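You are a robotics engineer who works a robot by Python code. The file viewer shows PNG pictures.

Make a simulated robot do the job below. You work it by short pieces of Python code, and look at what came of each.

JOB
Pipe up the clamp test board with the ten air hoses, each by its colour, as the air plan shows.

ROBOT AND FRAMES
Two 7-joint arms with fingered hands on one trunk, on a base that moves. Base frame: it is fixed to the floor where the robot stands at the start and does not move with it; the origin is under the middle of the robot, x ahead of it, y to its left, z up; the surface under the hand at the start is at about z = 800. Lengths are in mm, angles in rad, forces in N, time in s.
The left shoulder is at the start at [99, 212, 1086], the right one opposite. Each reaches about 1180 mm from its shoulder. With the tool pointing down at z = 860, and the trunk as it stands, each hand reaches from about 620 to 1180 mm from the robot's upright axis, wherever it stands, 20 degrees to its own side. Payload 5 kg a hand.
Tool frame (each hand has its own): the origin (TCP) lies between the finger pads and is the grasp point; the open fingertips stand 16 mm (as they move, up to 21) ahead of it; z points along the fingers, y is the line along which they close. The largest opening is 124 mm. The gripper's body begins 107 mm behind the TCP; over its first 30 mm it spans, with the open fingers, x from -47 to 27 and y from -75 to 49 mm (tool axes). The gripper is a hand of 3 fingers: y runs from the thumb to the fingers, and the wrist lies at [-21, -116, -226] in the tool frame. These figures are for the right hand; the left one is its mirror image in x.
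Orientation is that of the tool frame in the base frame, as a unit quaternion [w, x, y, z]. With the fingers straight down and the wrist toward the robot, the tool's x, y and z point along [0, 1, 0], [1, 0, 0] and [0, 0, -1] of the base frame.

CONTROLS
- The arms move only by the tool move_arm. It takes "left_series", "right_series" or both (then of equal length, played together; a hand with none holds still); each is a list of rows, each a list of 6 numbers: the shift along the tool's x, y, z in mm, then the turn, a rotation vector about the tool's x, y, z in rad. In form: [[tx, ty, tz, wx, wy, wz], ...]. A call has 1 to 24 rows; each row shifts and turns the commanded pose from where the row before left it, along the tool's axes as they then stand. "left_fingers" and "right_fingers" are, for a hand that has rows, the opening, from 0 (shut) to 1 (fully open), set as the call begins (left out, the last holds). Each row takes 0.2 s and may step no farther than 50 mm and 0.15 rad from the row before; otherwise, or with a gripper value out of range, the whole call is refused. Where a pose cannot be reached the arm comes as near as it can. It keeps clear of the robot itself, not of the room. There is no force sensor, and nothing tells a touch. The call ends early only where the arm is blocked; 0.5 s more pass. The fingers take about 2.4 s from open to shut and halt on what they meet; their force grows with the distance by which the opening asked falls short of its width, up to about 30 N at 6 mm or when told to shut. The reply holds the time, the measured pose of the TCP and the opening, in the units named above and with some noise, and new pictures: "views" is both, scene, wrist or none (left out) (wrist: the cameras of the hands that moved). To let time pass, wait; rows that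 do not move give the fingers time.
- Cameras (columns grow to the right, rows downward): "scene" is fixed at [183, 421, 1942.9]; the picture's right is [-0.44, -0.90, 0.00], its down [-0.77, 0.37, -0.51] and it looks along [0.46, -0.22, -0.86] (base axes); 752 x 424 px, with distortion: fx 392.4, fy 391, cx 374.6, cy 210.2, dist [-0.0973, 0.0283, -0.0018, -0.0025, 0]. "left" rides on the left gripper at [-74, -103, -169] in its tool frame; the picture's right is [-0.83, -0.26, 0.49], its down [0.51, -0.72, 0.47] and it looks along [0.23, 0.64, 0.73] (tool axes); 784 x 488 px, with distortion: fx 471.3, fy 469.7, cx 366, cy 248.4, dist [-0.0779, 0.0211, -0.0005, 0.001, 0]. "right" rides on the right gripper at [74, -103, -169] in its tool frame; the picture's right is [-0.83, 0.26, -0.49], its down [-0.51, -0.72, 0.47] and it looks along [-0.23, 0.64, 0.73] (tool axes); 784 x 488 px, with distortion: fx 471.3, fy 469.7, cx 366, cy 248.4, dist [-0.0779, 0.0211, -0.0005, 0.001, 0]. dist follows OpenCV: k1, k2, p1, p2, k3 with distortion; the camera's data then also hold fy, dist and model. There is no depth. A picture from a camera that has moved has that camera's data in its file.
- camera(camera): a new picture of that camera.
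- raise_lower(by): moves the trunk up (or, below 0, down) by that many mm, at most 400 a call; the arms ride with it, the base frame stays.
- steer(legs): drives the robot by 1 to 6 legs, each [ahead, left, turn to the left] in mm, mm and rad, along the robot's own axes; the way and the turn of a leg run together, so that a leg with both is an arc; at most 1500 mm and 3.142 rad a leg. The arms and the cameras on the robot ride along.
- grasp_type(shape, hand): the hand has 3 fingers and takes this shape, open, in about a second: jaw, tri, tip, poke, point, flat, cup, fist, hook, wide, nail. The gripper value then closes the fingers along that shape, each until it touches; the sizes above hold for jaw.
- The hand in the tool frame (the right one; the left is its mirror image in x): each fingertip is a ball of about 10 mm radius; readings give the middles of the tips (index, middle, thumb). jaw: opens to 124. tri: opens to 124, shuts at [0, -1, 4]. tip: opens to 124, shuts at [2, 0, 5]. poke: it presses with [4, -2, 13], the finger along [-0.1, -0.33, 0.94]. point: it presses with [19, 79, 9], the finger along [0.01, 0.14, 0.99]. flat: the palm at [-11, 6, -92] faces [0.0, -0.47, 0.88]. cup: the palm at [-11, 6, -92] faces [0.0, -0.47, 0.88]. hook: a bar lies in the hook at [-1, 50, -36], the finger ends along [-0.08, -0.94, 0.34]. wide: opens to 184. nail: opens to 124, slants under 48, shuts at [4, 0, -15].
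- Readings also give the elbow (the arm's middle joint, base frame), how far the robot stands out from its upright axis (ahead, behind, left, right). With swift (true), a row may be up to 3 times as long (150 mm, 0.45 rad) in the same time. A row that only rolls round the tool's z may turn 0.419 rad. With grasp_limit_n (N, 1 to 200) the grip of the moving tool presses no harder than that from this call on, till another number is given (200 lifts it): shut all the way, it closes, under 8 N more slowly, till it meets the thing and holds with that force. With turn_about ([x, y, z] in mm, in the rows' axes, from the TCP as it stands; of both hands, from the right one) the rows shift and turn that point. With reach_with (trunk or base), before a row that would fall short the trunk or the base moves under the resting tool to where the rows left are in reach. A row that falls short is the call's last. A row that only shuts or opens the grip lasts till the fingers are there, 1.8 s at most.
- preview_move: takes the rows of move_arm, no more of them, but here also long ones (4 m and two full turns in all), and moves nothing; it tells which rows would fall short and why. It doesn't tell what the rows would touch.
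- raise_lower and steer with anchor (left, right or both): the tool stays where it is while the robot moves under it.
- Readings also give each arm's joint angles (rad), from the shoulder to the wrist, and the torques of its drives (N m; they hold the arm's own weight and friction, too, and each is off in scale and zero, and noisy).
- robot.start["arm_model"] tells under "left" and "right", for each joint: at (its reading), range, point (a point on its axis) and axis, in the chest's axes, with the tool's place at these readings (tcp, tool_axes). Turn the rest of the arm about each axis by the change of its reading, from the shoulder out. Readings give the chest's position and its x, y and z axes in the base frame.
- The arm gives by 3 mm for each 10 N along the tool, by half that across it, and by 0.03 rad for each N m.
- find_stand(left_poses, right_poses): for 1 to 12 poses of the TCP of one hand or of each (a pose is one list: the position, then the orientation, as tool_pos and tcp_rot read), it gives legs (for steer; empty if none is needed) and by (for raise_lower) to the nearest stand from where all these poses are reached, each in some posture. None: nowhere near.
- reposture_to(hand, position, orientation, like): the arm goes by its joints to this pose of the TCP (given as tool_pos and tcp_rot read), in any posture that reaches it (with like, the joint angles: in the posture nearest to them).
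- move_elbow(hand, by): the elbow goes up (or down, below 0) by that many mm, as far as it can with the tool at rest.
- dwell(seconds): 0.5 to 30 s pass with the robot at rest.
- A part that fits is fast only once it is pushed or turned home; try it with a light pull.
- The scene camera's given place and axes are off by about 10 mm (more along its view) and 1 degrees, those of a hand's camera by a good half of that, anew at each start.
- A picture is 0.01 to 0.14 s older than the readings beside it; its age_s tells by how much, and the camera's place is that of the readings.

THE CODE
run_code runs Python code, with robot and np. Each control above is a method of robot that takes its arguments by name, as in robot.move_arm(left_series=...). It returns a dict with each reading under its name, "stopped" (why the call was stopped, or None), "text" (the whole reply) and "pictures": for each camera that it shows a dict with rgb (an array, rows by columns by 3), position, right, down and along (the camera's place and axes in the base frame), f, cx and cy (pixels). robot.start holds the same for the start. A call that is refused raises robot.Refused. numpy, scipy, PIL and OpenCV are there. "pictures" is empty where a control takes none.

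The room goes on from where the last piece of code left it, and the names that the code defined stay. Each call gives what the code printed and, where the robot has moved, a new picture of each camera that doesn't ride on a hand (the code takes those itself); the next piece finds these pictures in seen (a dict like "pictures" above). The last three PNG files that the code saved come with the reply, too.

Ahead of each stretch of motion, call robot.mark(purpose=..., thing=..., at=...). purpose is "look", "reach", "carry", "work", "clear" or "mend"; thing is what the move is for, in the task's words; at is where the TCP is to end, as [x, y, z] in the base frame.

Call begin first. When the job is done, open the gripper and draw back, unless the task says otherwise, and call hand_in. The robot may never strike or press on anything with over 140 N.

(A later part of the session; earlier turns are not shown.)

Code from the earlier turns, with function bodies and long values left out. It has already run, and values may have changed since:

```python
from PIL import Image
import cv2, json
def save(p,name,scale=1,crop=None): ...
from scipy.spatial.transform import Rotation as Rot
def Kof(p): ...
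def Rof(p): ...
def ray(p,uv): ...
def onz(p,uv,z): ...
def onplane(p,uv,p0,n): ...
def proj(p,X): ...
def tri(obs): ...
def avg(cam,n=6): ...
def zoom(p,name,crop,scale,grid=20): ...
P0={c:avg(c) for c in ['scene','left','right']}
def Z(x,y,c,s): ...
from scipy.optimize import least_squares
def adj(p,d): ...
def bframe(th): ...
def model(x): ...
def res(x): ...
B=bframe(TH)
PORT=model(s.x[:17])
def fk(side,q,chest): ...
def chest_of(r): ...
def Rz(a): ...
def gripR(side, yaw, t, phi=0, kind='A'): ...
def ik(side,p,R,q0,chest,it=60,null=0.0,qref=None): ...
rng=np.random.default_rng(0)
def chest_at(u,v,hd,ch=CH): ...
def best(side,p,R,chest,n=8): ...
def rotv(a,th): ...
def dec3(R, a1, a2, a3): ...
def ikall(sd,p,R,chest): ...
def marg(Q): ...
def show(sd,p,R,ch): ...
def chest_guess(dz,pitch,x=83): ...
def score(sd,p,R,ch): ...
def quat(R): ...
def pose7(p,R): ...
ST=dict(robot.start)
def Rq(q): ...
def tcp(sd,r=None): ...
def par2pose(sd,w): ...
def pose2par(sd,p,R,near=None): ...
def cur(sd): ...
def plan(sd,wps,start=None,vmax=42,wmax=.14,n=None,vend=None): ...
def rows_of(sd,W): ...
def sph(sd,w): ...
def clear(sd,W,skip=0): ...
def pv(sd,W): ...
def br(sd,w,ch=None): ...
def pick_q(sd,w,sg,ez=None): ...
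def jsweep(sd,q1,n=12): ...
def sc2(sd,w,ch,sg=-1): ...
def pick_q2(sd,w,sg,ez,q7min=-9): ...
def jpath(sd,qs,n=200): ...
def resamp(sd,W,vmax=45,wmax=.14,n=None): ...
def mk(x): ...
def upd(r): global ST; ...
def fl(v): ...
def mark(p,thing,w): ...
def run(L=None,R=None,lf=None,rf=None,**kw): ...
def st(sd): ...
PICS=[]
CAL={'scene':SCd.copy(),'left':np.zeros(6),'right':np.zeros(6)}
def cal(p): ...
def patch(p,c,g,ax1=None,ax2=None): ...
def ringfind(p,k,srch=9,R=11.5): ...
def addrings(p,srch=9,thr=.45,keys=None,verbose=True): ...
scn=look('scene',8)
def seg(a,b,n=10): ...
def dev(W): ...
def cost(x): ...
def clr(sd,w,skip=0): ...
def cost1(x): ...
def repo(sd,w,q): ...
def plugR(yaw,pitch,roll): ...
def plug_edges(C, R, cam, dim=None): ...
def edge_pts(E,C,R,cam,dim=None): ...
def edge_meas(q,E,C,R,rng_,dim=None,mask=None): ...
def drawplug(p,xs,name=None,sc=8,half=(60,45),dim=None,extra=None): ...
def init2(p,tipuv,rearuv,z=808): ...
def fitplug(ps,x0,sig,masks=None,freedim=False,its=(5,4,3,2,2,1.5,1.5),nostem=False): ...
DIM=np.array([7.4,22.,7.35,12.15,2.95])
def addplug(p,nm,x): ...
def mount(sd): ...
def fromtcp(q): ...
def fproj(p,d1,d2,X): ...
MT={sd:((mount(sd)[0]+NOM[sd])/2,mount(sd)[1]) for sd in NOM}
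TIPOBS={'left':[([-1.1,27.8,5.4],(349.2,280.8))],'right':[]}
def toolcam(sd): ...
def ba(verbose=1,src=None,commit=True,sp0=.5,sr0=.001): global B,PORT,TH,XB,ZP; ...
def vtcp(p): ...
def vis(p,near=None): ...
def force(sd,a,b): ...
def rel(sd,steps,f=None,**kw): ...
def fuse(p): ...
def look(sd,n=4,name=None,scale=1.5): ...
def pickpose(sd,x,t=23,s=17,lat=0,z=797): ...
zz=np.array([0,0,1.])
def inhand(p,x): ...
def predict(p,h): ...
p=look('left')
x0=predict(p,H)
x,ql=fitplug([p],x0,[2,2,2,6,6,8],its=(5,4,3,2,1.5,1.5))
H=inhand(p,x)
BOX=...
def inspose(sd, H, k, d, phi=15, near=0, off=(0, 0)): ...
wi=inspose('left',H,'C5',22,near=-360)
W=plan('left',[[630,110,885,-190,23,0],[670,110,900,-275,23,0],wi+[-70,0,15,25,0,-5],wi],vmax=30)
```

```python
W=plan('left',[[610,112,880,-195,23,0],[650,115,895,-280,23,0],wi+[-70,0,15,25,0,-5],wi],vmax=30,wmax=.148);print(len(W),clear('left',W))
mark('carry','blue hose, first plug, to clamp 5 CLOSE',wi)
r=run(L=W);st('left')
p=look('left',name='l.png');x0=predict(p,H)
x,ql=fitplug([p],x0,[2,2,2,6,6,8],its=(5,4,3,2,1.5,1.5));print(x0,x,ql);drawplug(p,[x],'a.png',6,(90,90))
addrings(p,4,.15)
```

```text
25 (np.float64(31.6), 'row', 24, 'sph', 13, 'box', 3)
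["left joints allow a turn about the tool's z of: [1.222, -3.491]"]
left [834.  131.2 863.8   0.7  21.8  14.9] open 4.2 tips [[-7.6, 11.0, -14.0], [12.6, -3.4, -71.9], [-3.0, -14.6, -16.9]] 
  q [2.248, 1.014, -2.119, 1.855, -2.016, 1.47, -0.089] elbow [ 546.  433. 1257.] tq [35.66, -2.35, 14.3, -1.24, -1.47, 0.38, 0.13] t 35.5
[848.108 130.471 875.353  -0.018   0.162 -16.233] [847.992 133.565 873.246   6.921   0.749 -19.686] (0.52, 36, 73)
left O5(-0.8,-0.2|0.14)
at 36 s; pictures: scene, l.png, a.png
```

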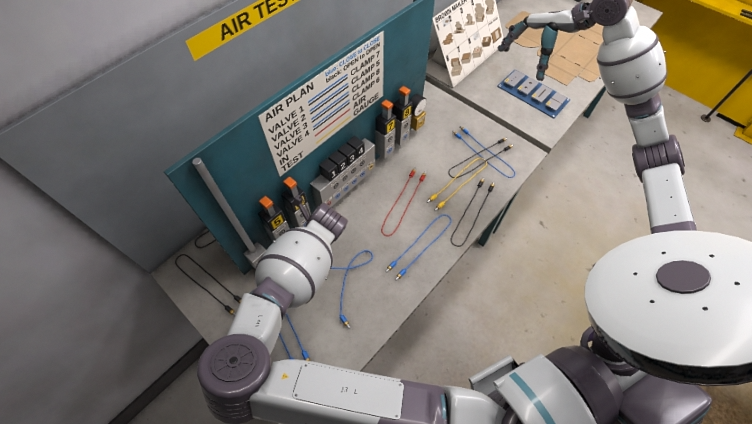

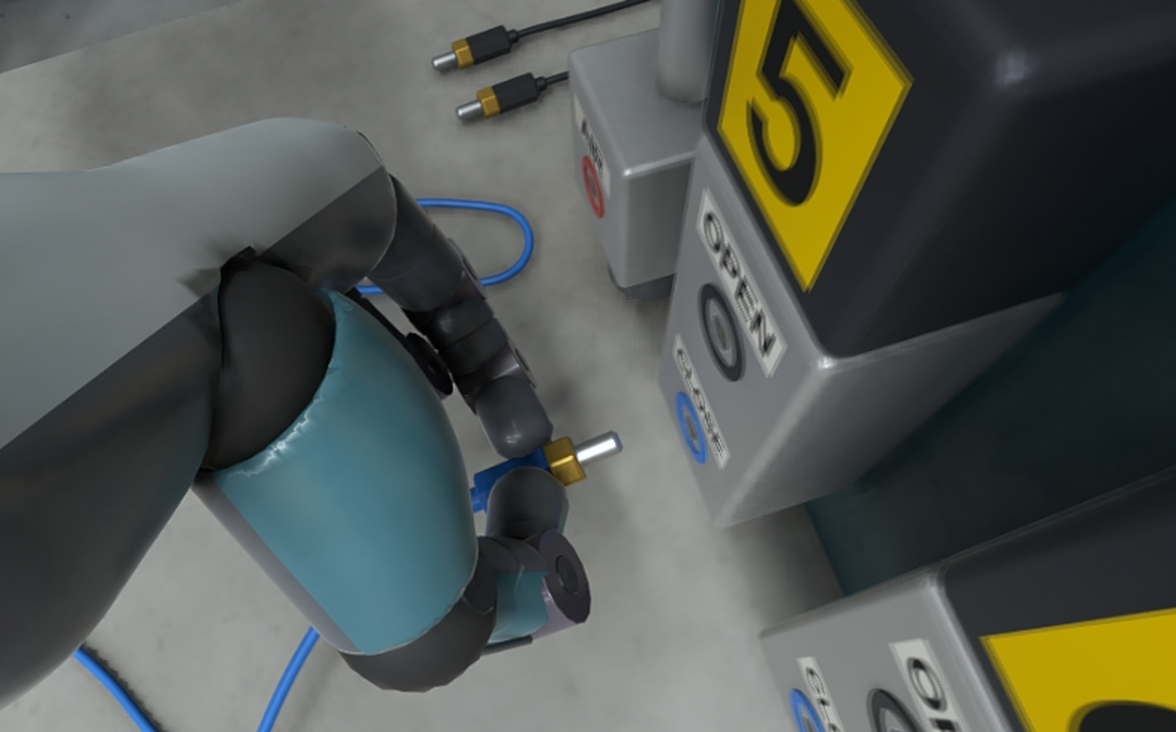

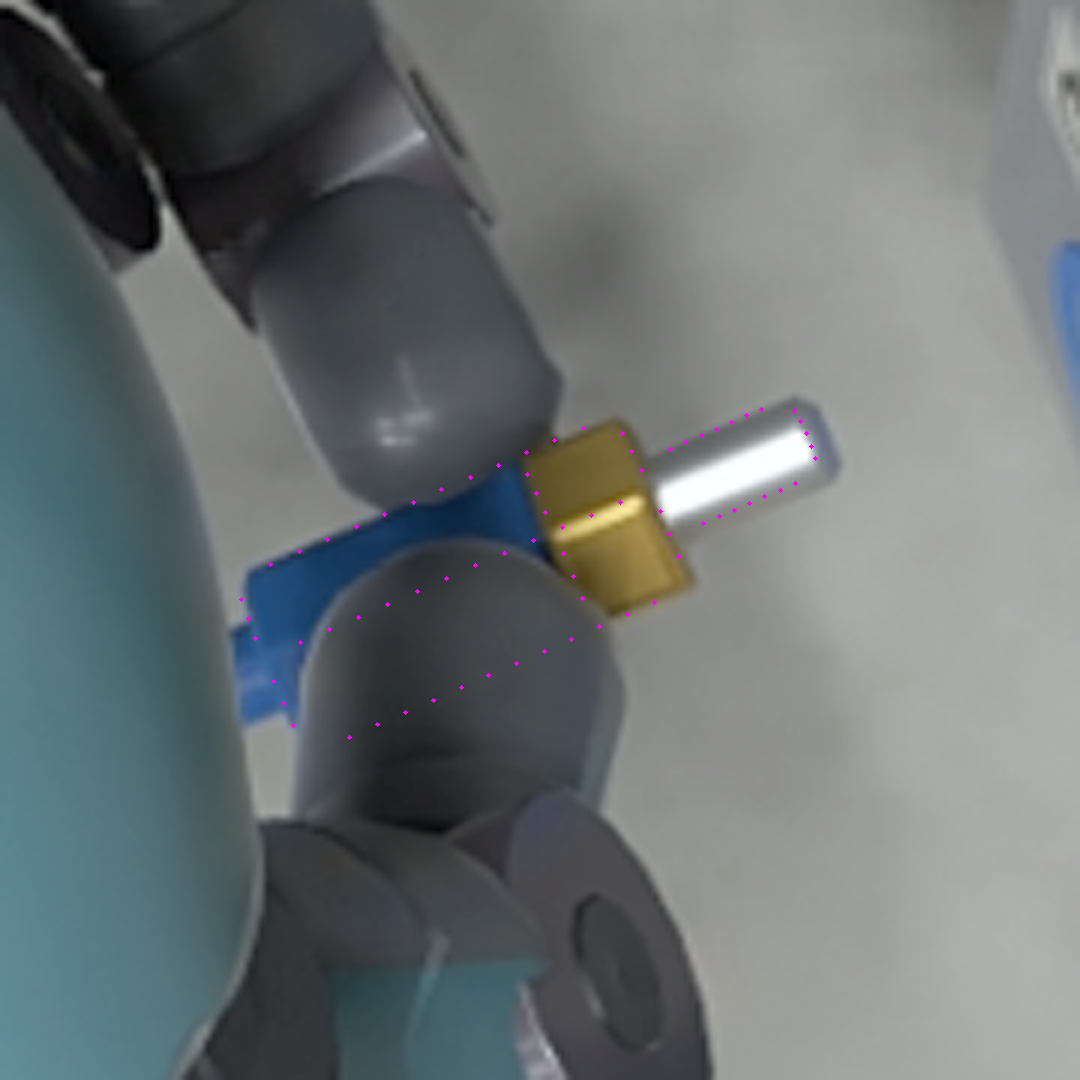

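```python
p=look('left',12);q=dict(p);q['rgb']=(255*(p['rgb']/255.)**.6).astype(np.uint8);zoom(q,'a.png',(305,255,485,355),8,10)
pP=PICS[-5];print(pP['st']['time']);q=dict(pP);q['rgb']=(255*(pP['rgb']/255.)**.9).astype(np.uint8);zoom(q,'b.png',(305,255,485,355),8,10)
```

```text
27.5
at 36 s; pictures: a.png, b.png
```

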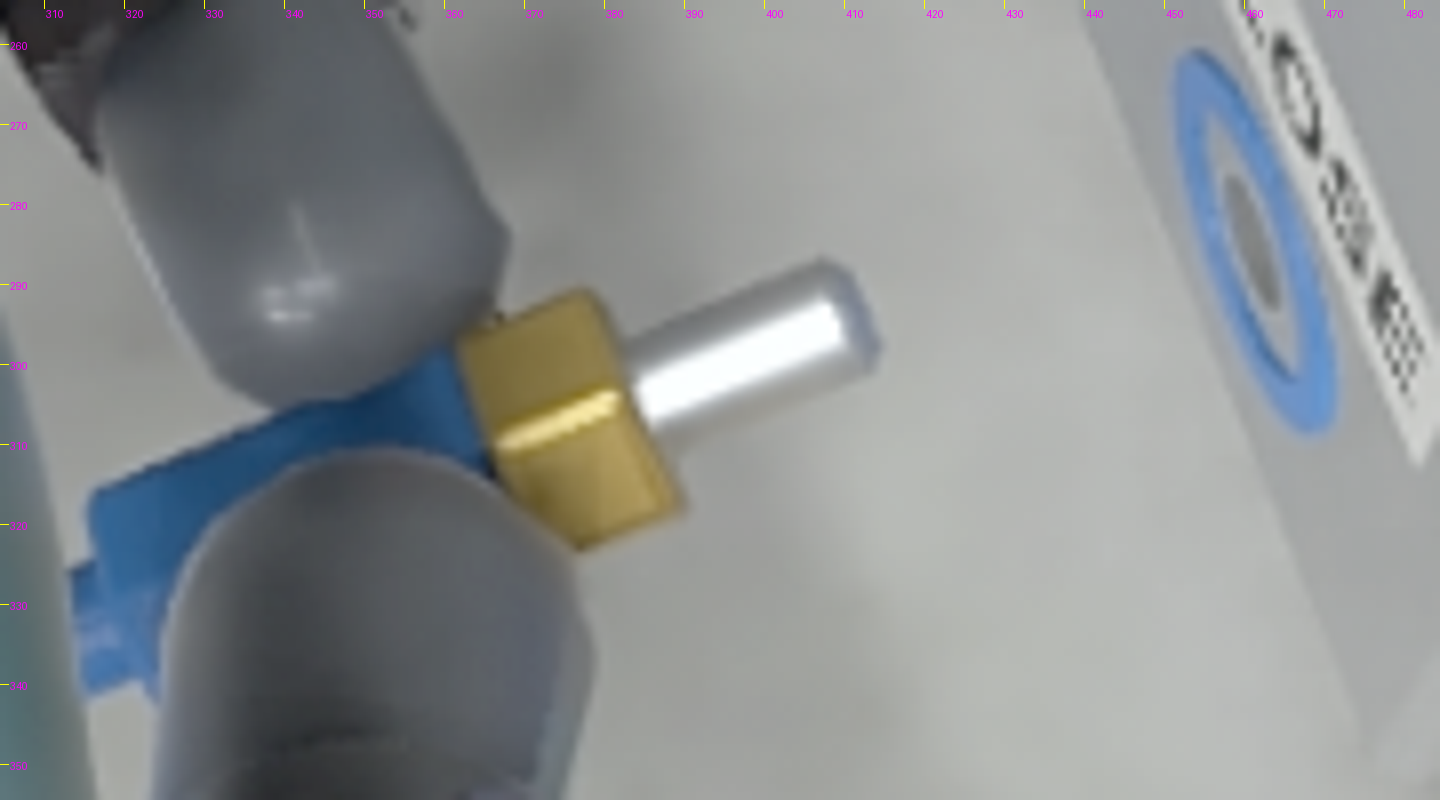

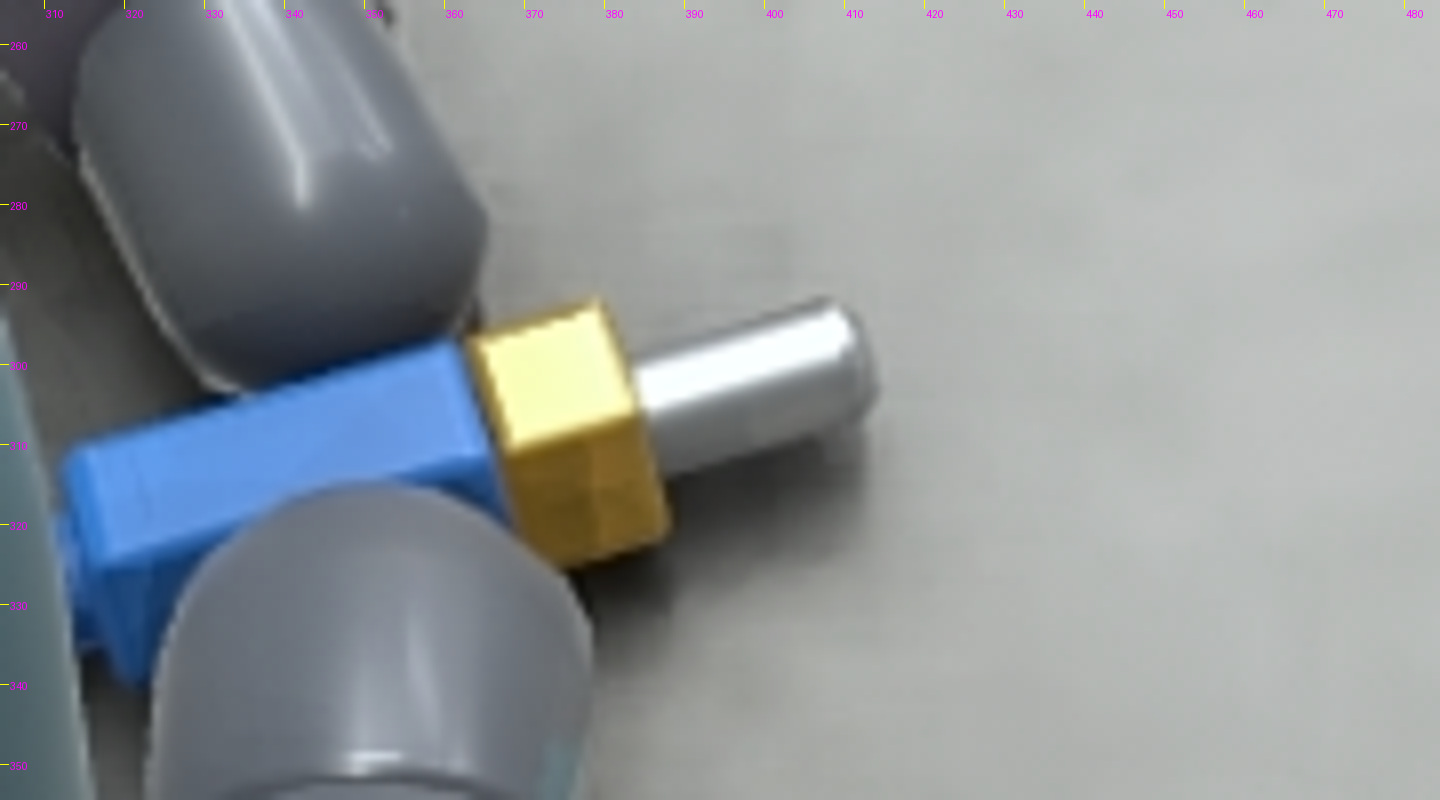

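```python
def fmask(p):
    sd=p['side'];tcm=adj(toolcam(sd),CAL[sd]);T=np.array(p['st'][sd+'_fingertips']);m=np.zeros((488,784),np.uint8);sx=1 if sd=='right' else -1
    for X0,X1,r_ in [(T[2],T[2]+[0,-27,-12],12.2),(T[2]+[0,-27,-12],T[2]+[0,-35,-40],14.5),(T[0],T[0]+[0,17,-12],9.0)]:
        for s_ in np.linspace(0,1,6):
            X=X0+(X1-X0)*s_;u=proj(tcm,X)[0];cv2.circle(m,(int(round(u[0])),int(round(u[1]))),int(round(r_*471/((X-tcm['position'])@tcm['along']))),1,-1)
    if sd=='left': m[:,:314]=1
    else: m[:,419:]=1
    return m>0
def fitheld(p,x0,sig=(3,3,3,10,15,12),its=(5,4,3,2,2,1.5,1.5),useT=True):
    q=cal(p);x=np.array(x0,float);x00=x.copy();sig=np.array(sig,float);mask=fmask(p);pp,RR=vtcp(p);T=pp+np.array(p['st'][p['side']+'_fingertips'])@RR.T
    def dists(y):
        a=plugR(*y[3:6])[:,0];return [np.linalg.norm(np.cross(T[i]-B@y[:3],a)) for i in(0,2)]
    for rg in its:
        C=B@x[:3];R=plugR(*x[3:6]);E=plug_edges(C,R,q['position'])
        E=E+[(k,i,s+.125*sg) for k,i,s in E if k in'MF' for sg in(-1,1) if s+.125*sg!=.625 or sg<0]
        m,n,ok=edge_meas(q,E,C,R,rg,None,mask);wt=np.array([.35 if e[0]=='T' else .6 if e[0]=='S' else 1 for e in E])
        def res(y):
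            d=dists(y)
            return np.r_[((proj(q,edge_pts(E,B@y[:3],plugR(*y[3:6]),q['position'])[0])-m)*n).sum(1)*ok,(d[1]-d[0]-2.1)/.3*useT,(d[0]-14.4)/.8*useT]
        r0=res(x);J=np.array([(res(x+np.eye(6)[i]*.05)-r0)/.05 for i in range(6)]).T;dx=np.zeros(6)
        for k in range(8):
            r=r0+J@dx;w=np.r_[wt/(1+(r[:-2]/(max(.4,rg*.3)))**2)/.5**2,1,1]
            Hs=J.T@(J*w[:,None])+np.diag(sig**-2.);dx=np.linalg.solve(Hs,-J.T@(w*r0)-(x-x00)/sig**2)
        x+=dx
    r=res(x)[:-2]
    return x,dict(med=round(float(np.median(np.abs(r[ok]))),2),inl=int((np.abs(r[ok])<.75).sum()),n=int(ok.sum()),d=np.round(dists(x),1),sd=np.sqrt(np.diag(np.linalg.inv(Hs))).round(1))
ims=[]
for pp_ in [PICS[-5],PICS[-4],PICS[-3],p]:
    for dp in (0,15):
        x0=predict(pp_,H);x0[4]+=dp
        if pp_ is p: x0[3]+=5;x0[1]+=1.5
        x,ql=fitheld(pp_,x0);h=inhand(pp_,x);print(pp_['st']['time'],x.round(1),ql,h[0].round(1),'t',np.degrees(np.arcsin(h[1][2,0])).round(1),'yaw',np.degrees(np.arcsin(h[1][1,0])).round(1))
    ims.append(drawplug(pp_,[x],sc=6,half=(60,40)))
Image.fromarray(np.vstack([np.hstack(ims[:2]),np.hstack(ims[2:])])).save('a.png')
```

```text
27.5 [ 592.3  110.   805.9 -168.4    1.7   -0.6] {'med': 0.39, 'inl': 49, 'n': 68, 'd': array([14.9, 17. ]), 'sd': array([0.2, 0.3, 0.6, 1.2, 1.8, 0.9])} [-17.2  -2.5  -4.3] t 21.4 yaw -2.9
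27.5 [ 592.1  110.3  806.5 -169.5    3.5   -0.5] {'med': 0.35, 'inl': 48, 'n': 68, 'd': array([14.9, 17. ]), 'sd': array([0.2, 0.3, 0.6, 1.2, 1.8, 1. ])} [-17.6  -2.8  -4.8] t 19.6 yaw -4.1
28.7 [ 594.9  111.3  837.2 -167.5    1.     0.2] {'med': 0.29, 'inl': 45, 'n': 64, 'd': array([15.4, 17.5]), 'sd': array([0.2, 0.3, 0.6, 1.1, 1.7, 1.2])} [-16.2  -2.8  -2.8] t 22.1 yaw -2.1
28.7 [ 594.8  111.4  837.3 -167.7    1.3    0.2] {'med': 0.3, 'inl': 45, 'n': 64, 'd': array([15.4, 17.5]), 'sd': array([0.2, 0.3, 0.5, 1.1, 1.7, 1.2])} [-16.3  -2.8  -2.9] t 21.8 yaw -2.3
30.1 [ 592.6  110.2  860.8 -168.5    4.5    0.3] {'med': 0.27, 'inl': 48, 'n': 61, 'd': array([15.2, 17.2]), 'sd': array([0.2, 0.3, 0.6, 1.1, 1.8, 1.1])} [-16.4  -2.2  -2.5] t 18.5 yaw -3.0
30.1 [ 592.5  110.2  860.9 -168.8    5.2   -0.7] {'med': 0.28, 'inl': 49, 'n': 61, 'd': array([15.2, 17.2]), 'sd': array([0.2, 0.3, 0.6, 1.1, 1.8, 1.3])} [-16.5  -2.3  -2.6] t 17.9 yaw -3.3
35.5 [848.5 133.3 874.5   5.1   6.2 -19.4] {'med': 0.56, 'inl': 32, 'n': 59, 'd': array([14.1, 16.1]), 'sd': array([0.2, 0.2, 0.8, 0.8, 2.3, 1. ])} [-17.5  -0.5  -3.9] t 14.5 yaw 2.6
35.5 [848.5 133.3 874.4   5.2   6.  -19.4] {'med': 0.58, 'inl': 32, 'n': 59, 'd': array([14.1, 16.1]), 'sd': array([0.2, 0.2, 0.8, 0.8, 2.2, 1. ])} [-17.4  -0.5  -3.8] t 14.7 yaw 2.7
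at 36 s; pictures: a.png
```

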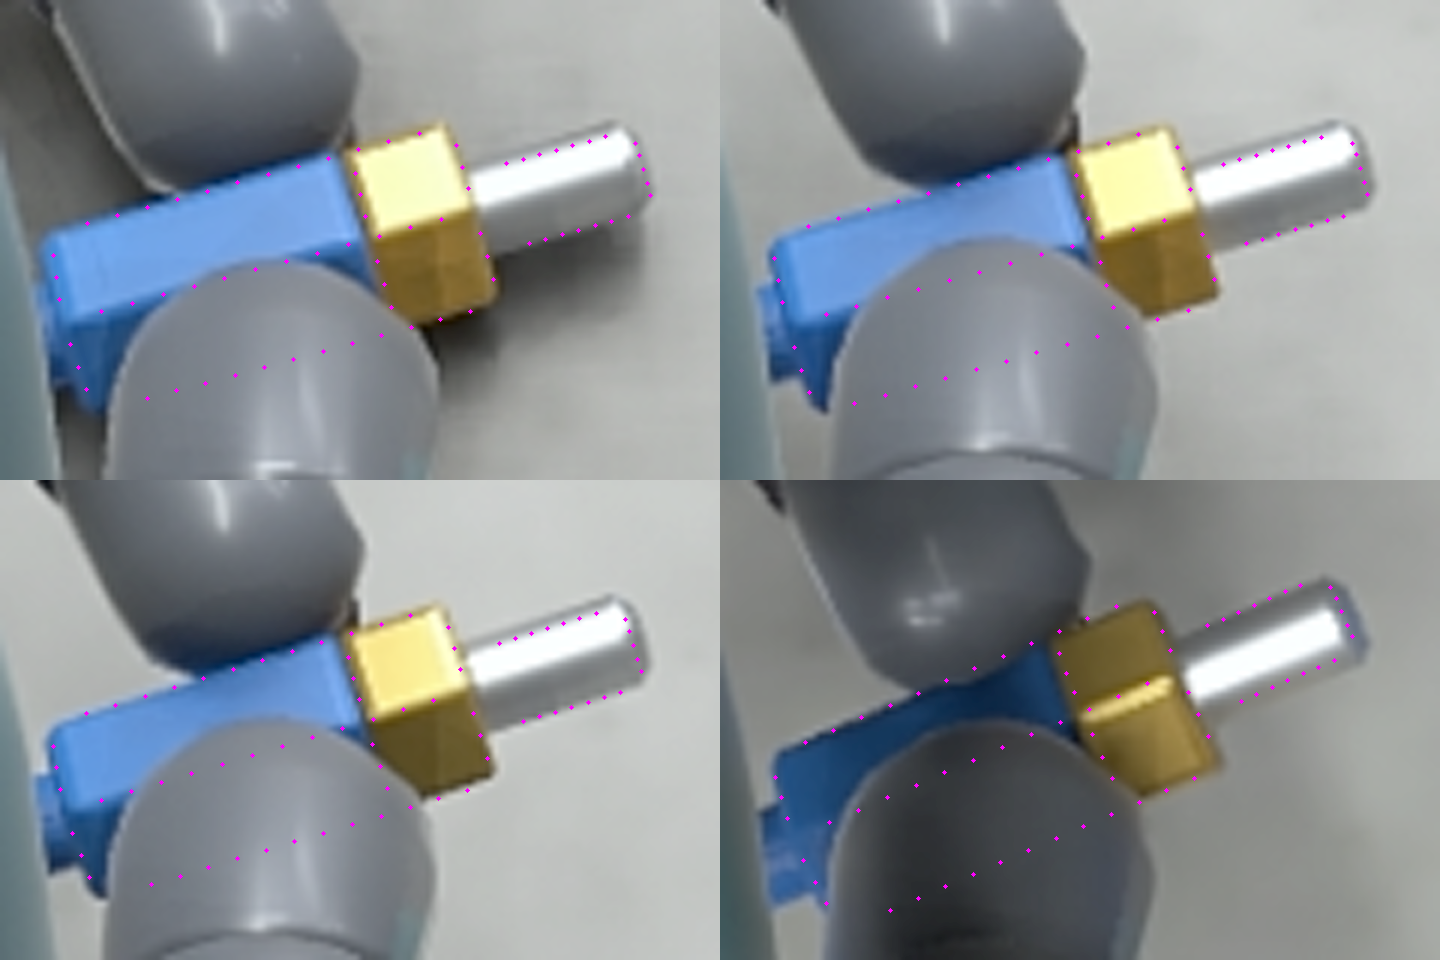

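```python
def armsph(sd,w,q=None):
    c,r=sph(sd,w)
    if q is not None:
        pts=fk(sd,q,chest_of(ST))[2]@B
        c=np.vstack([c]+[pts[5]+(pts[3]-pts[5])*s for s in np.linspace(.15,1,7)]+[pts[3]+(pts[1]-pts[3])*s for s in(.25,.5,.75)]);r=np.r_[r,[68,68,55,50,50,55,60,55,55,55]]
    return c,r
def gap(a,b): return (np.linalg.norm(a[0][:,None]-b[0][None],axis=2)-a[1][:,None]-b[1][None]).min()
def boxgap(a): return min((np.linalg.norm(np.maximum(np.maximum(np.array(lo)-a[0],a[0]-np.array(hi)),0),axis=1)-a[1]).min() for lo,hi in BOX)
def camat(sd,w):
    pp,RR=par2pose(sd,w);o=toolcam(sd);o['position']=pp+RR@MT[sd][0];o['right'],o['down'],o['along']=MT[sd][1]@RR.T;return adj(o,CAL[sd])
def bestq(sd,w,sg,q7min=-9):
    Q,E=ikall(sd,*par2pose(sd,w),chest_of(ST));ok=(E[:,2]>950)&(Q[:,1]<1.57)&(Q[:,0]>0)&(Q[:,2]<1)&(Q[:,5]*sg>0)&(Q[:,6]>q7min)
    if not ok.any(): return None,-1
    Q=Q[ok];i=marg(Q).argmax();return Q[i],marg(Q[i])
LA=armsph('left',cur('left'),np.array(ST['left_joint angles']));tip=np.array([860,133,876.])
res_=[]
for i in range(4000):
    w=np.array([rng.uniform(620,830),rng.uniform(-330,-20),rng.uniform(840,1020),rng.uniform(120,230),rng.uniform(-50,20),rng.uniform(-40,20)])
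    c=camat('right',w);d=B@tip-c['position']
    if d@c['along']<100: continue
    uv=proj(c,B@tip)[0];db=B.T@d;el=np.degrees(np.arcsin(-db[2]/np.linalg.norm(db)));az=np.degrees(np.arctan2(db[0],db[1]))
    if not(40<uv[0]<290 and 40<uv[1]<420 and el<28 and az<30): continue
    q,m=bestq('right',w,-1,-2)
    if m<.25: continue
    A=armsph('right',w,q);g=min(gap(A,LA),boxgap(A))
    if g>25: res_.append((np.linalg.norm(d),el,az,g,m,w,uv))
res_.sort(key=lambda r:r[0]+6*r[1]+3*r[2]-2*min(r[3],60))
for r in res_[:10]: print(np.round(r[:5],1),r[5].round(),r[6].round())
```

```text
[441.6  15.4  20.3  62.4   0.6] [791. -66. 993. 212. -45. -32.] [248. 374.]
[395.1  14.1  25.8  38.4   0.6] [827. -48. 934. 178. -20. -39.] [276. 277.]
[503.    7.2  26.   81.3   0.8] [ 791. -162.  917.  179.  -29.  -38.] [278. 219.]
[452.1  18.   22.2  59.4   0.6] [ 780.  -66. 1011.  205.  -36.  -39.] [250. 411.]
[522.9   6.   26.3  74.4   0.9] [ 808. -212.  931.  178.  -45.  -33.] [230. 126.]
[491.1  11.9  26.2  59.    0.8] [ 819. -168.  968.  177.  -39.  -35.] [198. 178.]
[504.6  13.5  20.   74.6   0.6] [ 778. -131. 1006.  209.  -43.  -40.] [232. 380.]
[507.5  11.8  21.2  57.5   0.7] [ 823. -169.  977.  190.  -42.  -35.] [216. 225.]
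[489.   18.6  17.   59.4   0.7] [ 802. -112. 1000.  211.  -41.  -23.] [283. 326.]
[482.1  10.2  26.5  43.7   0.9] [ 828. -180.  920.  168.  -32.  -28.] [254. 102.]
at 36 s; pictures: none, as the robot has not moved
```

```python
wo=np.array([800,-115,925,180,-27,-38.]);c=camat('right',wo);print(B.T@c['position'],proj(c,B@tip))
q,m=bestq('right',wo,-1,-2);A=armsph('right',wo,q);print(q,m,gap(A,LA),boxgap(A))
W=plan('right',[[680,-350,1020,135,0,-15],wo]);print(len(W),clear('right',W),min(gap(sph('right',w),LA) for w in W),pv('right',W))
mark('look','blue hose plug before clamp 5 CLOSE, from the side',wo)
r=upd(robot.grasp_type(shape='nail',hand='right'))
r=run(R=W,rf=.19);st('right');st('left')
pr=look('right',8,name='r.png');p=look('left',8);addrings(pr,5,.15)
zoom(p,'a.png',(305,255,485,355),6,10)
```

```text
[ 656.897 -273.724  951.898] [[281.982 245.563]]
[ 1.425  0.336 -0.978  1.356  2.068 -0.856 -1.548] 0.737203244937743 122.70545713141578 70.6335631038703
18 (np.float64(70.6), 'row', 17, 'sph', 5, 'box', 2) 122.70545713141578 every row is in reach
right fingertips at the last pose, as now bent (base frame): [[760.0, 236.0, 964.0], [783.0, 239.0, 972.0], [808.0, 130.0, 880.0]]
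["right joints allow a turn about the tool's z of: [3.316, -2.094]"]
right [ 800.7 -116.3  927.4  179.5  -26.6  -37.9] open 24.4 tips [[5.0, 21.5, -15.6], [-13.0, -4.1, -56.4], [3.1, -23.4, -16.3]] 
  q [1.241, 0.162, -0.602, 1.356, 1.695, -1.11, -1.443] elbow [ 295. -401.  904.] tq [41.5, -4.97, 10.75, 10.24, 1.8, 1.37, 0.17] t 40.5
left [833.8 130.7 865.7   0.7  21.5  14.9] open 4.6 tips [[-5.6, 10.9, -14.4], [12.6, -3.4, -71.9], [-3.3, -16.0, -16.8]] 
  q [2.244, 1.014, -2.121, 1.854, -2.014, 1.464, -0.089] elbow [ 547.  436. 1263.] tq [41.03, -2.17, 13.62, -1.01, -1.39, 0.25, 0.28] t 40.5
right C5(4.8,1.1|0.06) O5(5.1,1.9|0.05) C6(4.1,1.0|0.04) O6(4.2,1.7|0.05)
at 41 s; pictures: scene, r.png, a.png
```

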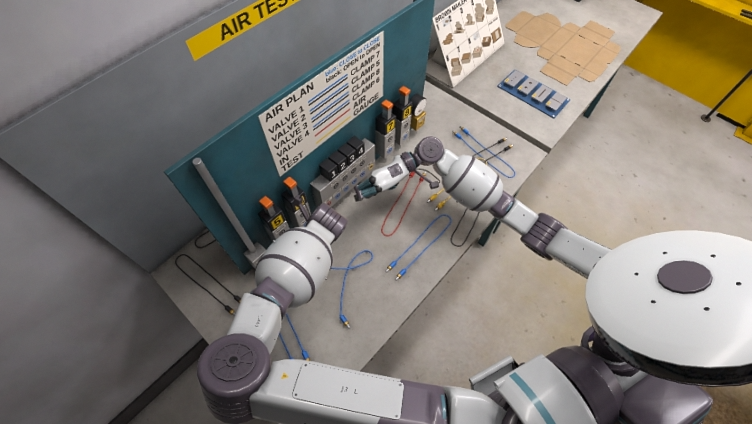

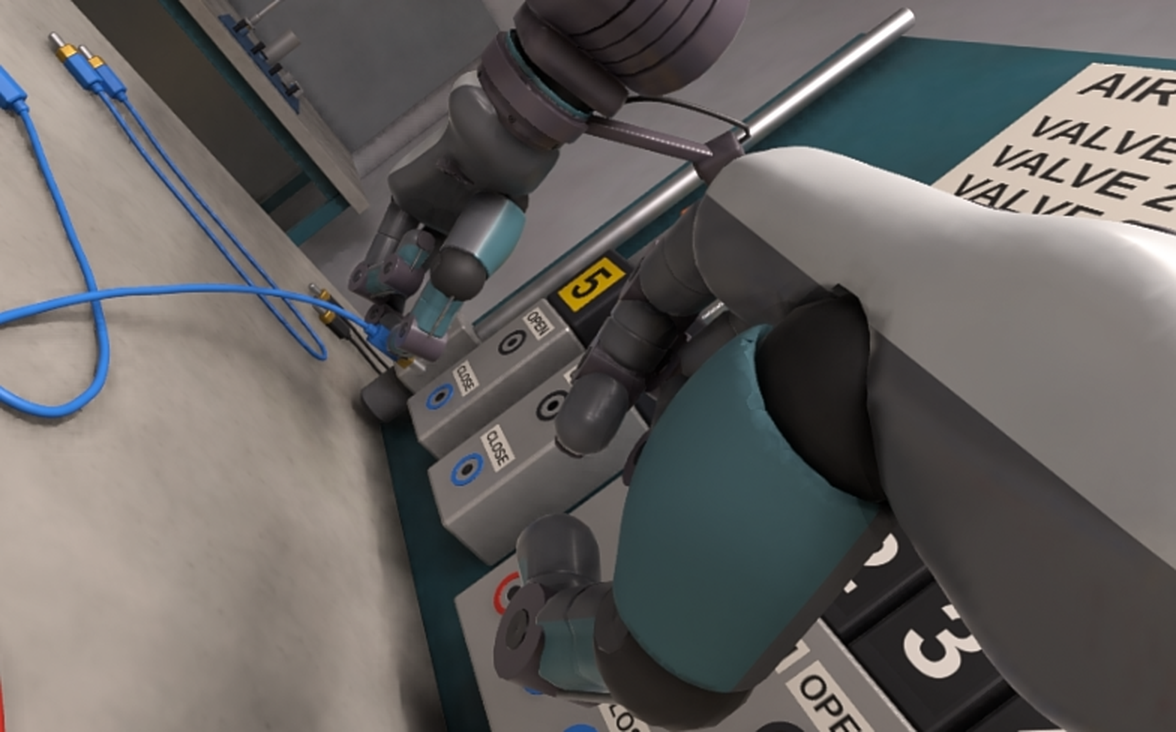

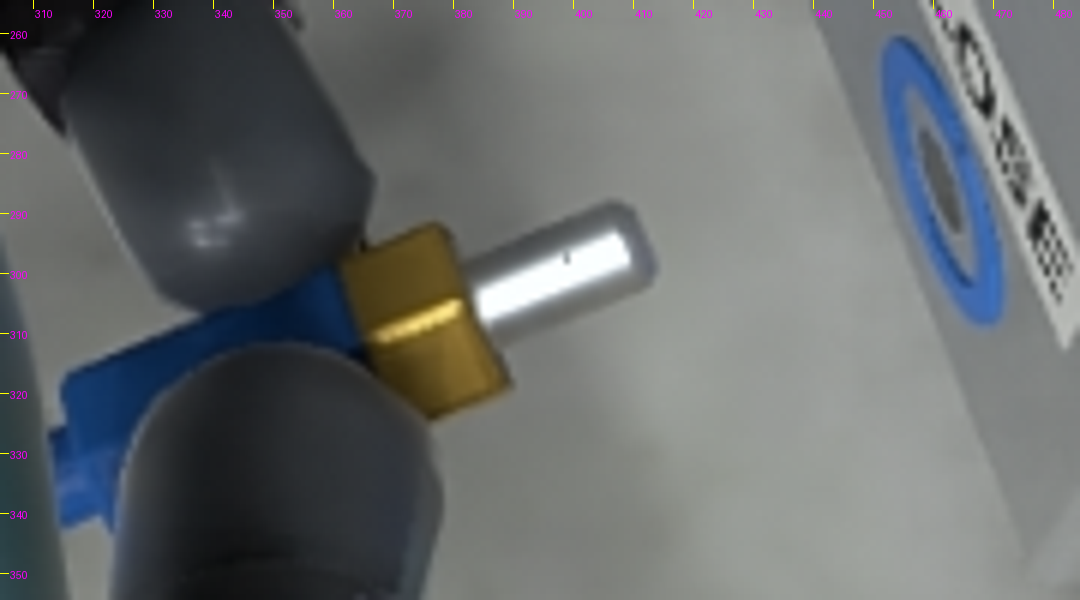

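```python
addrings(p,4,.25,['C5','O5','AIR'])
TIPOBS['right']=[]
ba(2)
pr=look('right',16);q=dict(pr);q['rgb']=(255*(pr['rgb']/255.)**.65).astype(np.uint8);zoom(q,'a.png',(230,195,320,285),12,10)
zoom(q,'b.png',(330,230,430,410),6,10)
print(proj(adj(toolcam('right'),CAL['right']),np.array(ST['right_fingertips'])))
x,ql=fitheld(p,x);print(x,ql);drawplug(pr,[x],'c.png',12,(40,40))
```

```text
left C5(0.2,-3.3|0.16) O5(0.2,-2.3|0.12)
th 21.34 [ 882.7  874.7  934.7  -93.8   40.   130.5   45.5 -352.9 -437.6  223.4 -530.3  874.8  875.     0.    -0.     0.1] zp 805.7 sd [0.4 0.7 1.1 0.7]
[(array([ -3.9,   2.6, -13.7]), array([ -0.3,  -0.5, -11.1])), (array([-1.3,  6.5, -3.6]), array([ 9.8, -2.4,  1. ])), (array([-0.5,  2.9, -5.1]), array([-0.2, -9.7, -7.2]))] cost 77.8 290
  left 14 0.26 [0.2 0.2 0. ] [-0.1 -1.  -0.4]
  right 13 0.32 [-0.2 -0.  -0.4] [ 0.1  0.9 -0.4]
  right 6 0.2 [ 0.3  0.5 -0.1] [ 1.  -0.  -0.3]
  scene 11 0.22 [-0.  0. -0.] [-0.   0.  -0.1]
  left 10 0.24 [-0.3  0.8 -1. ] [0.5 0.2 0.5]
  left 4 0.06 [-0.2 -0.5  0.2] [-0.6  0.1 -0.7]
  right 9 0.28 [-0.1  0.2  0.5] [ 0.2 -0.9  0.7]
  left 13 0.18 [ 0.4 -0.8  0.5] [0.1 0.2 0.6]
  left 8 0.12 [0.  0.3 0. ] [0.2 0.5 0.1]
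  left 1 0.02 [ 0.4  0.1 -0.1] [ 0.1 -0.3 -0. ]
  right 4 0.1 [ 0.  -1.2 -0. ] [-1.8 -0.2 -0.1]
  left 2 0.05 [-0.2  0.2 -0. ] [ 0.3 -0.   0. ]
[[393.53  281.14 ]
 [479.054 311.125]
 [374.053 370.108]]
[847.555 132.548 873.928   6.719   0.85  -19.377] {'med': 0.51, 'inl': 37, 'n': 61, 'd': array([14.5, 16.6]), 'sd': array([0.2, 0.2, 0.7, 0.7, 1.9, 1.1])}
at 41 s; pictures: a.png, b.png, c.png
```

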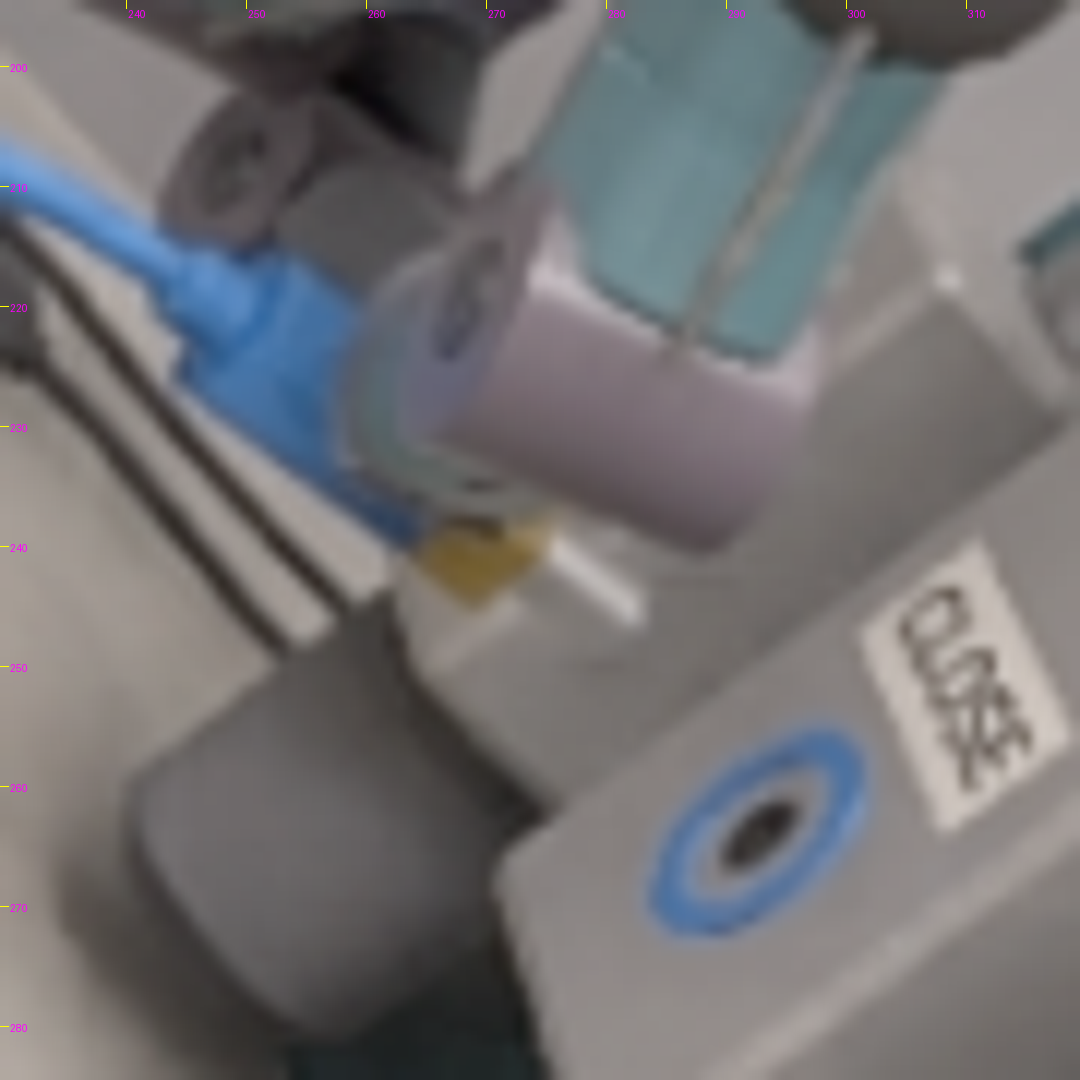

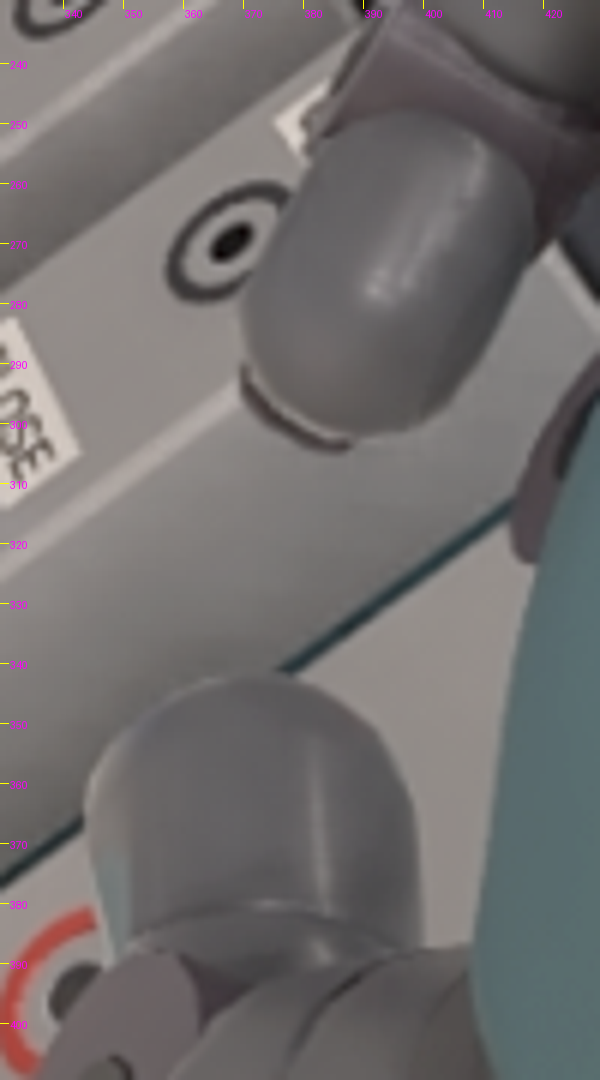

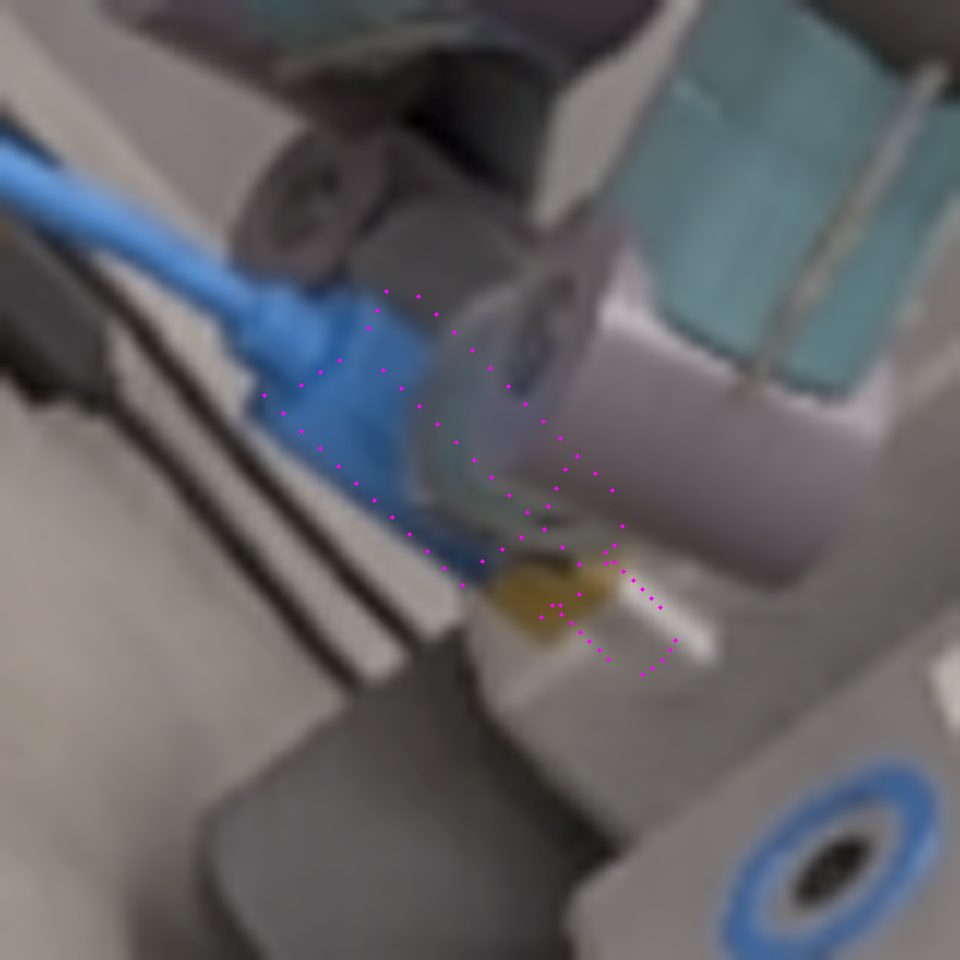

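```python
TIPOBS['right']=[([5.0,21.5,-15.6],(391.5,280.5)),([3.1,-23.4,-16.3],(371.2,369.5))]
ba(1)
def cal(p):
    q=adj(p,CAL[p['side']]);return adj(q,p['e']) if 'e' in p else q
def register(p,keys,srch=4,thr=.25,verbose=True):
    p.pop('e',None);O=[]
    for k in keys:
        r=ringfind(p,k,srch)
        if r is not None and r[1]<thr: O.append((k,r[0]))
    if not O: print('no rings');return
    q=adj(p,CAL[p['side']])
    s=least_squares(lambda e:np.r_[((proj(adj(q,e),[PORT[k] for k,_ in O])-np.array([u for _,u in O]))/.3).ravel(),e/np.r_[[.8]*3,[.0015]*3]],np.zeros(6),x_scale=np.r_[[1]*3,[.002]*3])
    p['e']=s.x
    if verbose: print('reg',p['side'],[k for k,_ in O],s.x[:3].round(1),(s.x[3:]*1000).round(1),round(s.cost,1))
def omask(o,p):
    # the holding hand (of picture p) as seen in picture o
    q=cal(o);pp,RR=vtcp(p);T=np.array(p['st'][p['side']+'_fingertips']);m=np.zeros((488,784),np.uint8);near=[]
    for X0,X1,r_ in [(T[2],T[2]+[0,-27,-12],12.5),(T[2]+[0,-27,-12],T[2]+[0,-27,-13],17),(T[0],T[0]+[0,17,-12],10.5)]:
        if np.linalg.norm(pp+RR@X1-q['position'])>np.linalg.norm(pp+RR@T[[0,2]].mean(0)-q['position']): continue
        for s_ in np.linspace(0,1,6):
            X=pp+RR@(X0+(X1-X0)*s_);u=proj(q,X)[0];cv2.circle(m,(int(round(u[0])),int(round(u[1]))),int(round(r_*471/((X-q['position'])@q['along']))),1,-1)
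    return m>0
register(pr,['C5','O5','C6','O6']);register(p,['C5','O5'])
for dp in (0,8):
    x0=x.copy();x0[4]=dp
    x2,ql=fitplug([p,pr],x0,[3,3,3,10,15,12],masks=[fmask(p),omask(pr,p)],its=(3,2,2,1.5,1.5,1.5));print(x2,ql)
Image.fromarray(np.hstack([drawplug(pr,[x2],sc=12,half=(30,30)),drawplug(p,[x2],sc=6,half=(60,60))])).save('a.png')
h=inhand(p,x2);print(h[0],np.degrees(np.arcsin(h[1][:,0])),B.T@PORT['C5'])
```

```text
th 21.43 [ 883.1  874.8  934.8  -95.3   40.   129.2   44.2 -354.6 -439.4  222.1 -532.2  874.8  874.9    0.1   -0.     0.1] zp 805.7 sd [0.4 0.5 1.  0.7]
[(array([ -3.9,   2.7, -14.2]), array([-0.8, -0.2, -9.8])), (array([-1.1,  6.4, -3.7]), array([10. , -1.4,  1.8])), (array([ 0.6,  3.4, -5.1]), array([-2.3, -8.8, -6.7]))] cost 78.1 294
reg right ['C5', 'O5', 'C6', 'O6'] [-0.3 -1.  -0.1] [-1.5  0.2 -0.2] 1.6
reg left ['C5', 'O5'] [-0.1  0.2  0. ] [ 0.2 -0.2  0.1] 0.2
[847.951 130.463 876.018   4.355   7.359 -18.296] (0.34, 62, 146)
[847.794 131.427 872.814   4.413   7.992 -20.444] (0.38, 58, 146)
[-15.67    0.211  -1.926] [-77.016   1.513  12.892] [883.128 129.235 874.762]
at 41 s; pictures: a.png
```

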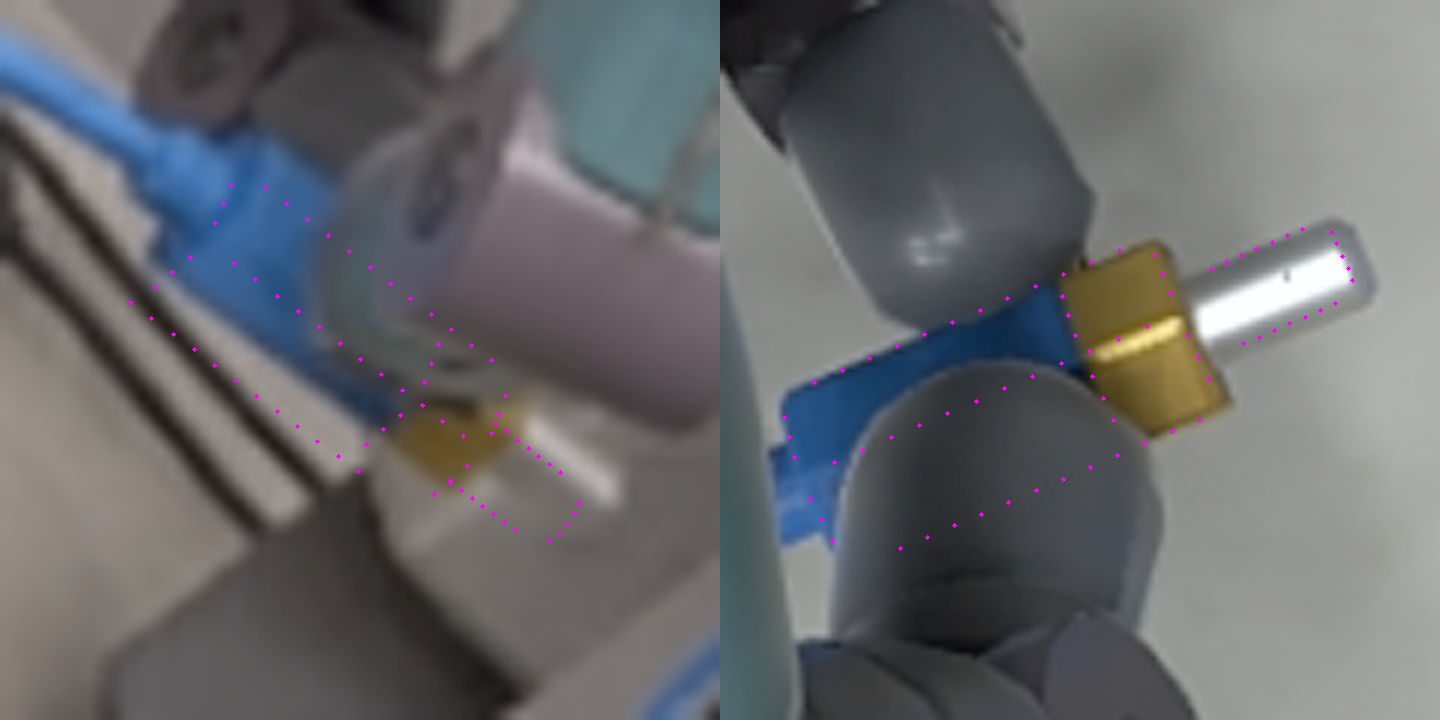

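```python
x0=x.copy();x0[4]=5;x0[2]=876;x0[1]=130.5
x2,ql=fitplug([p,pr],x0,[3,3,3,10,15,12],masks=[fmask(p),omask(pr,p)],its=(2,2,1.5,1.5,1.5));print(x2,ql)
Image.fromarray(np.hstack([drawplug(pr,[x2],sc=12,half=(30,30)),drawplug(p,[x2],sc=6,half=(60,60))])).save('a.png')
H=inhand(p,x2);print(H[0],np.degrees(np.arcsin(H[1][:,0])))
l0=cal(P0['left']);r0=cal(P0['right']);r1=cal([q for q in PICS if q['side']=='right'][0]);sC=cal(scn)
F=lambda c,uv,u:(B.T@onplane(c,uv,B[:,0]*u,B[:,0])).round()
# clamp 7 cap: front-left-top corner in two views
print('cap7 FLT',B.T@tri([(r0,(552/1.6,232/1.6)),(r1,(84/1.5,30/1.5))])[0],'cap7 FRT',B.T@tri([(r0,(593/1.6,238/1.6)),(r1,(121/1.5,36/1.5))])[0])
print('cap8 FLT/FRT on u',[F(r1,uv,892) for uv in[(242/1.5,53/1.5),(283/1.5,58/1.5)]])
print('black top front',F(r1,(87/1.5,131/1.5),883),F(r1,(166/1.5,141/1.5),883),'bottom',F(r1,(150/1.5,327/1.5),883),F(r1,(218/1.5,333/1.5),883))
print('solenoid',F(r0,(238/1.6,242/1.6),885),F(r0,(310/1.6,258/1.6),885),'manifold top right',F(r0,(370/1.6,335/1.6),883),'bottom',F(r0,(321/1.6,428/1.6),883))
print('gauge',F(r1,(420/1.5,224/1.5),883),F(r1,(372/1.5,260/1.5),883),F(r1,(468/1.5,260/1.5),883))
zoom(pr,'b.png',(380,40,540,150),8,10);pp,RR=vtcp(p);print(proj(cal(pr),cal(p)['position']),np.linalg.norm(cal(pr)['position']-cal(p)['position']))
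```

```text
[847.952 130.46  876.025   4.351   7.37  -18.307] (0.35, 63, 146)
[-16.855  -1.554  -4.523] [-76.391   1.618  13.508]
cap7 FLT [ 893.386 -342.431 1086.151] cap7 FRT [ 892.328 -363.942 1089.217]
cap8 FLT/FRT on u [array([ 892., -428., 1087.]), array([ 892., -450., 1088.])]
black top front [ 883. -332. 1028.] [ 883. -378. 1028.] bottom [ 883. -328.  853.] [ 883. -380.  856.]
solenoid [ 885. -198. 1021.] [ 885. -233. 1024.] manifold top right [ 883. -280.  973.] bottom [ 883. -280.  849.]
gauge [ 883. -531.  992.] [ 883. -500.  954.] [ 883. -565.  966.]
[[461.785 121.202]] 406.931436626838
at 41 s; pictures: a.png, b.png
```

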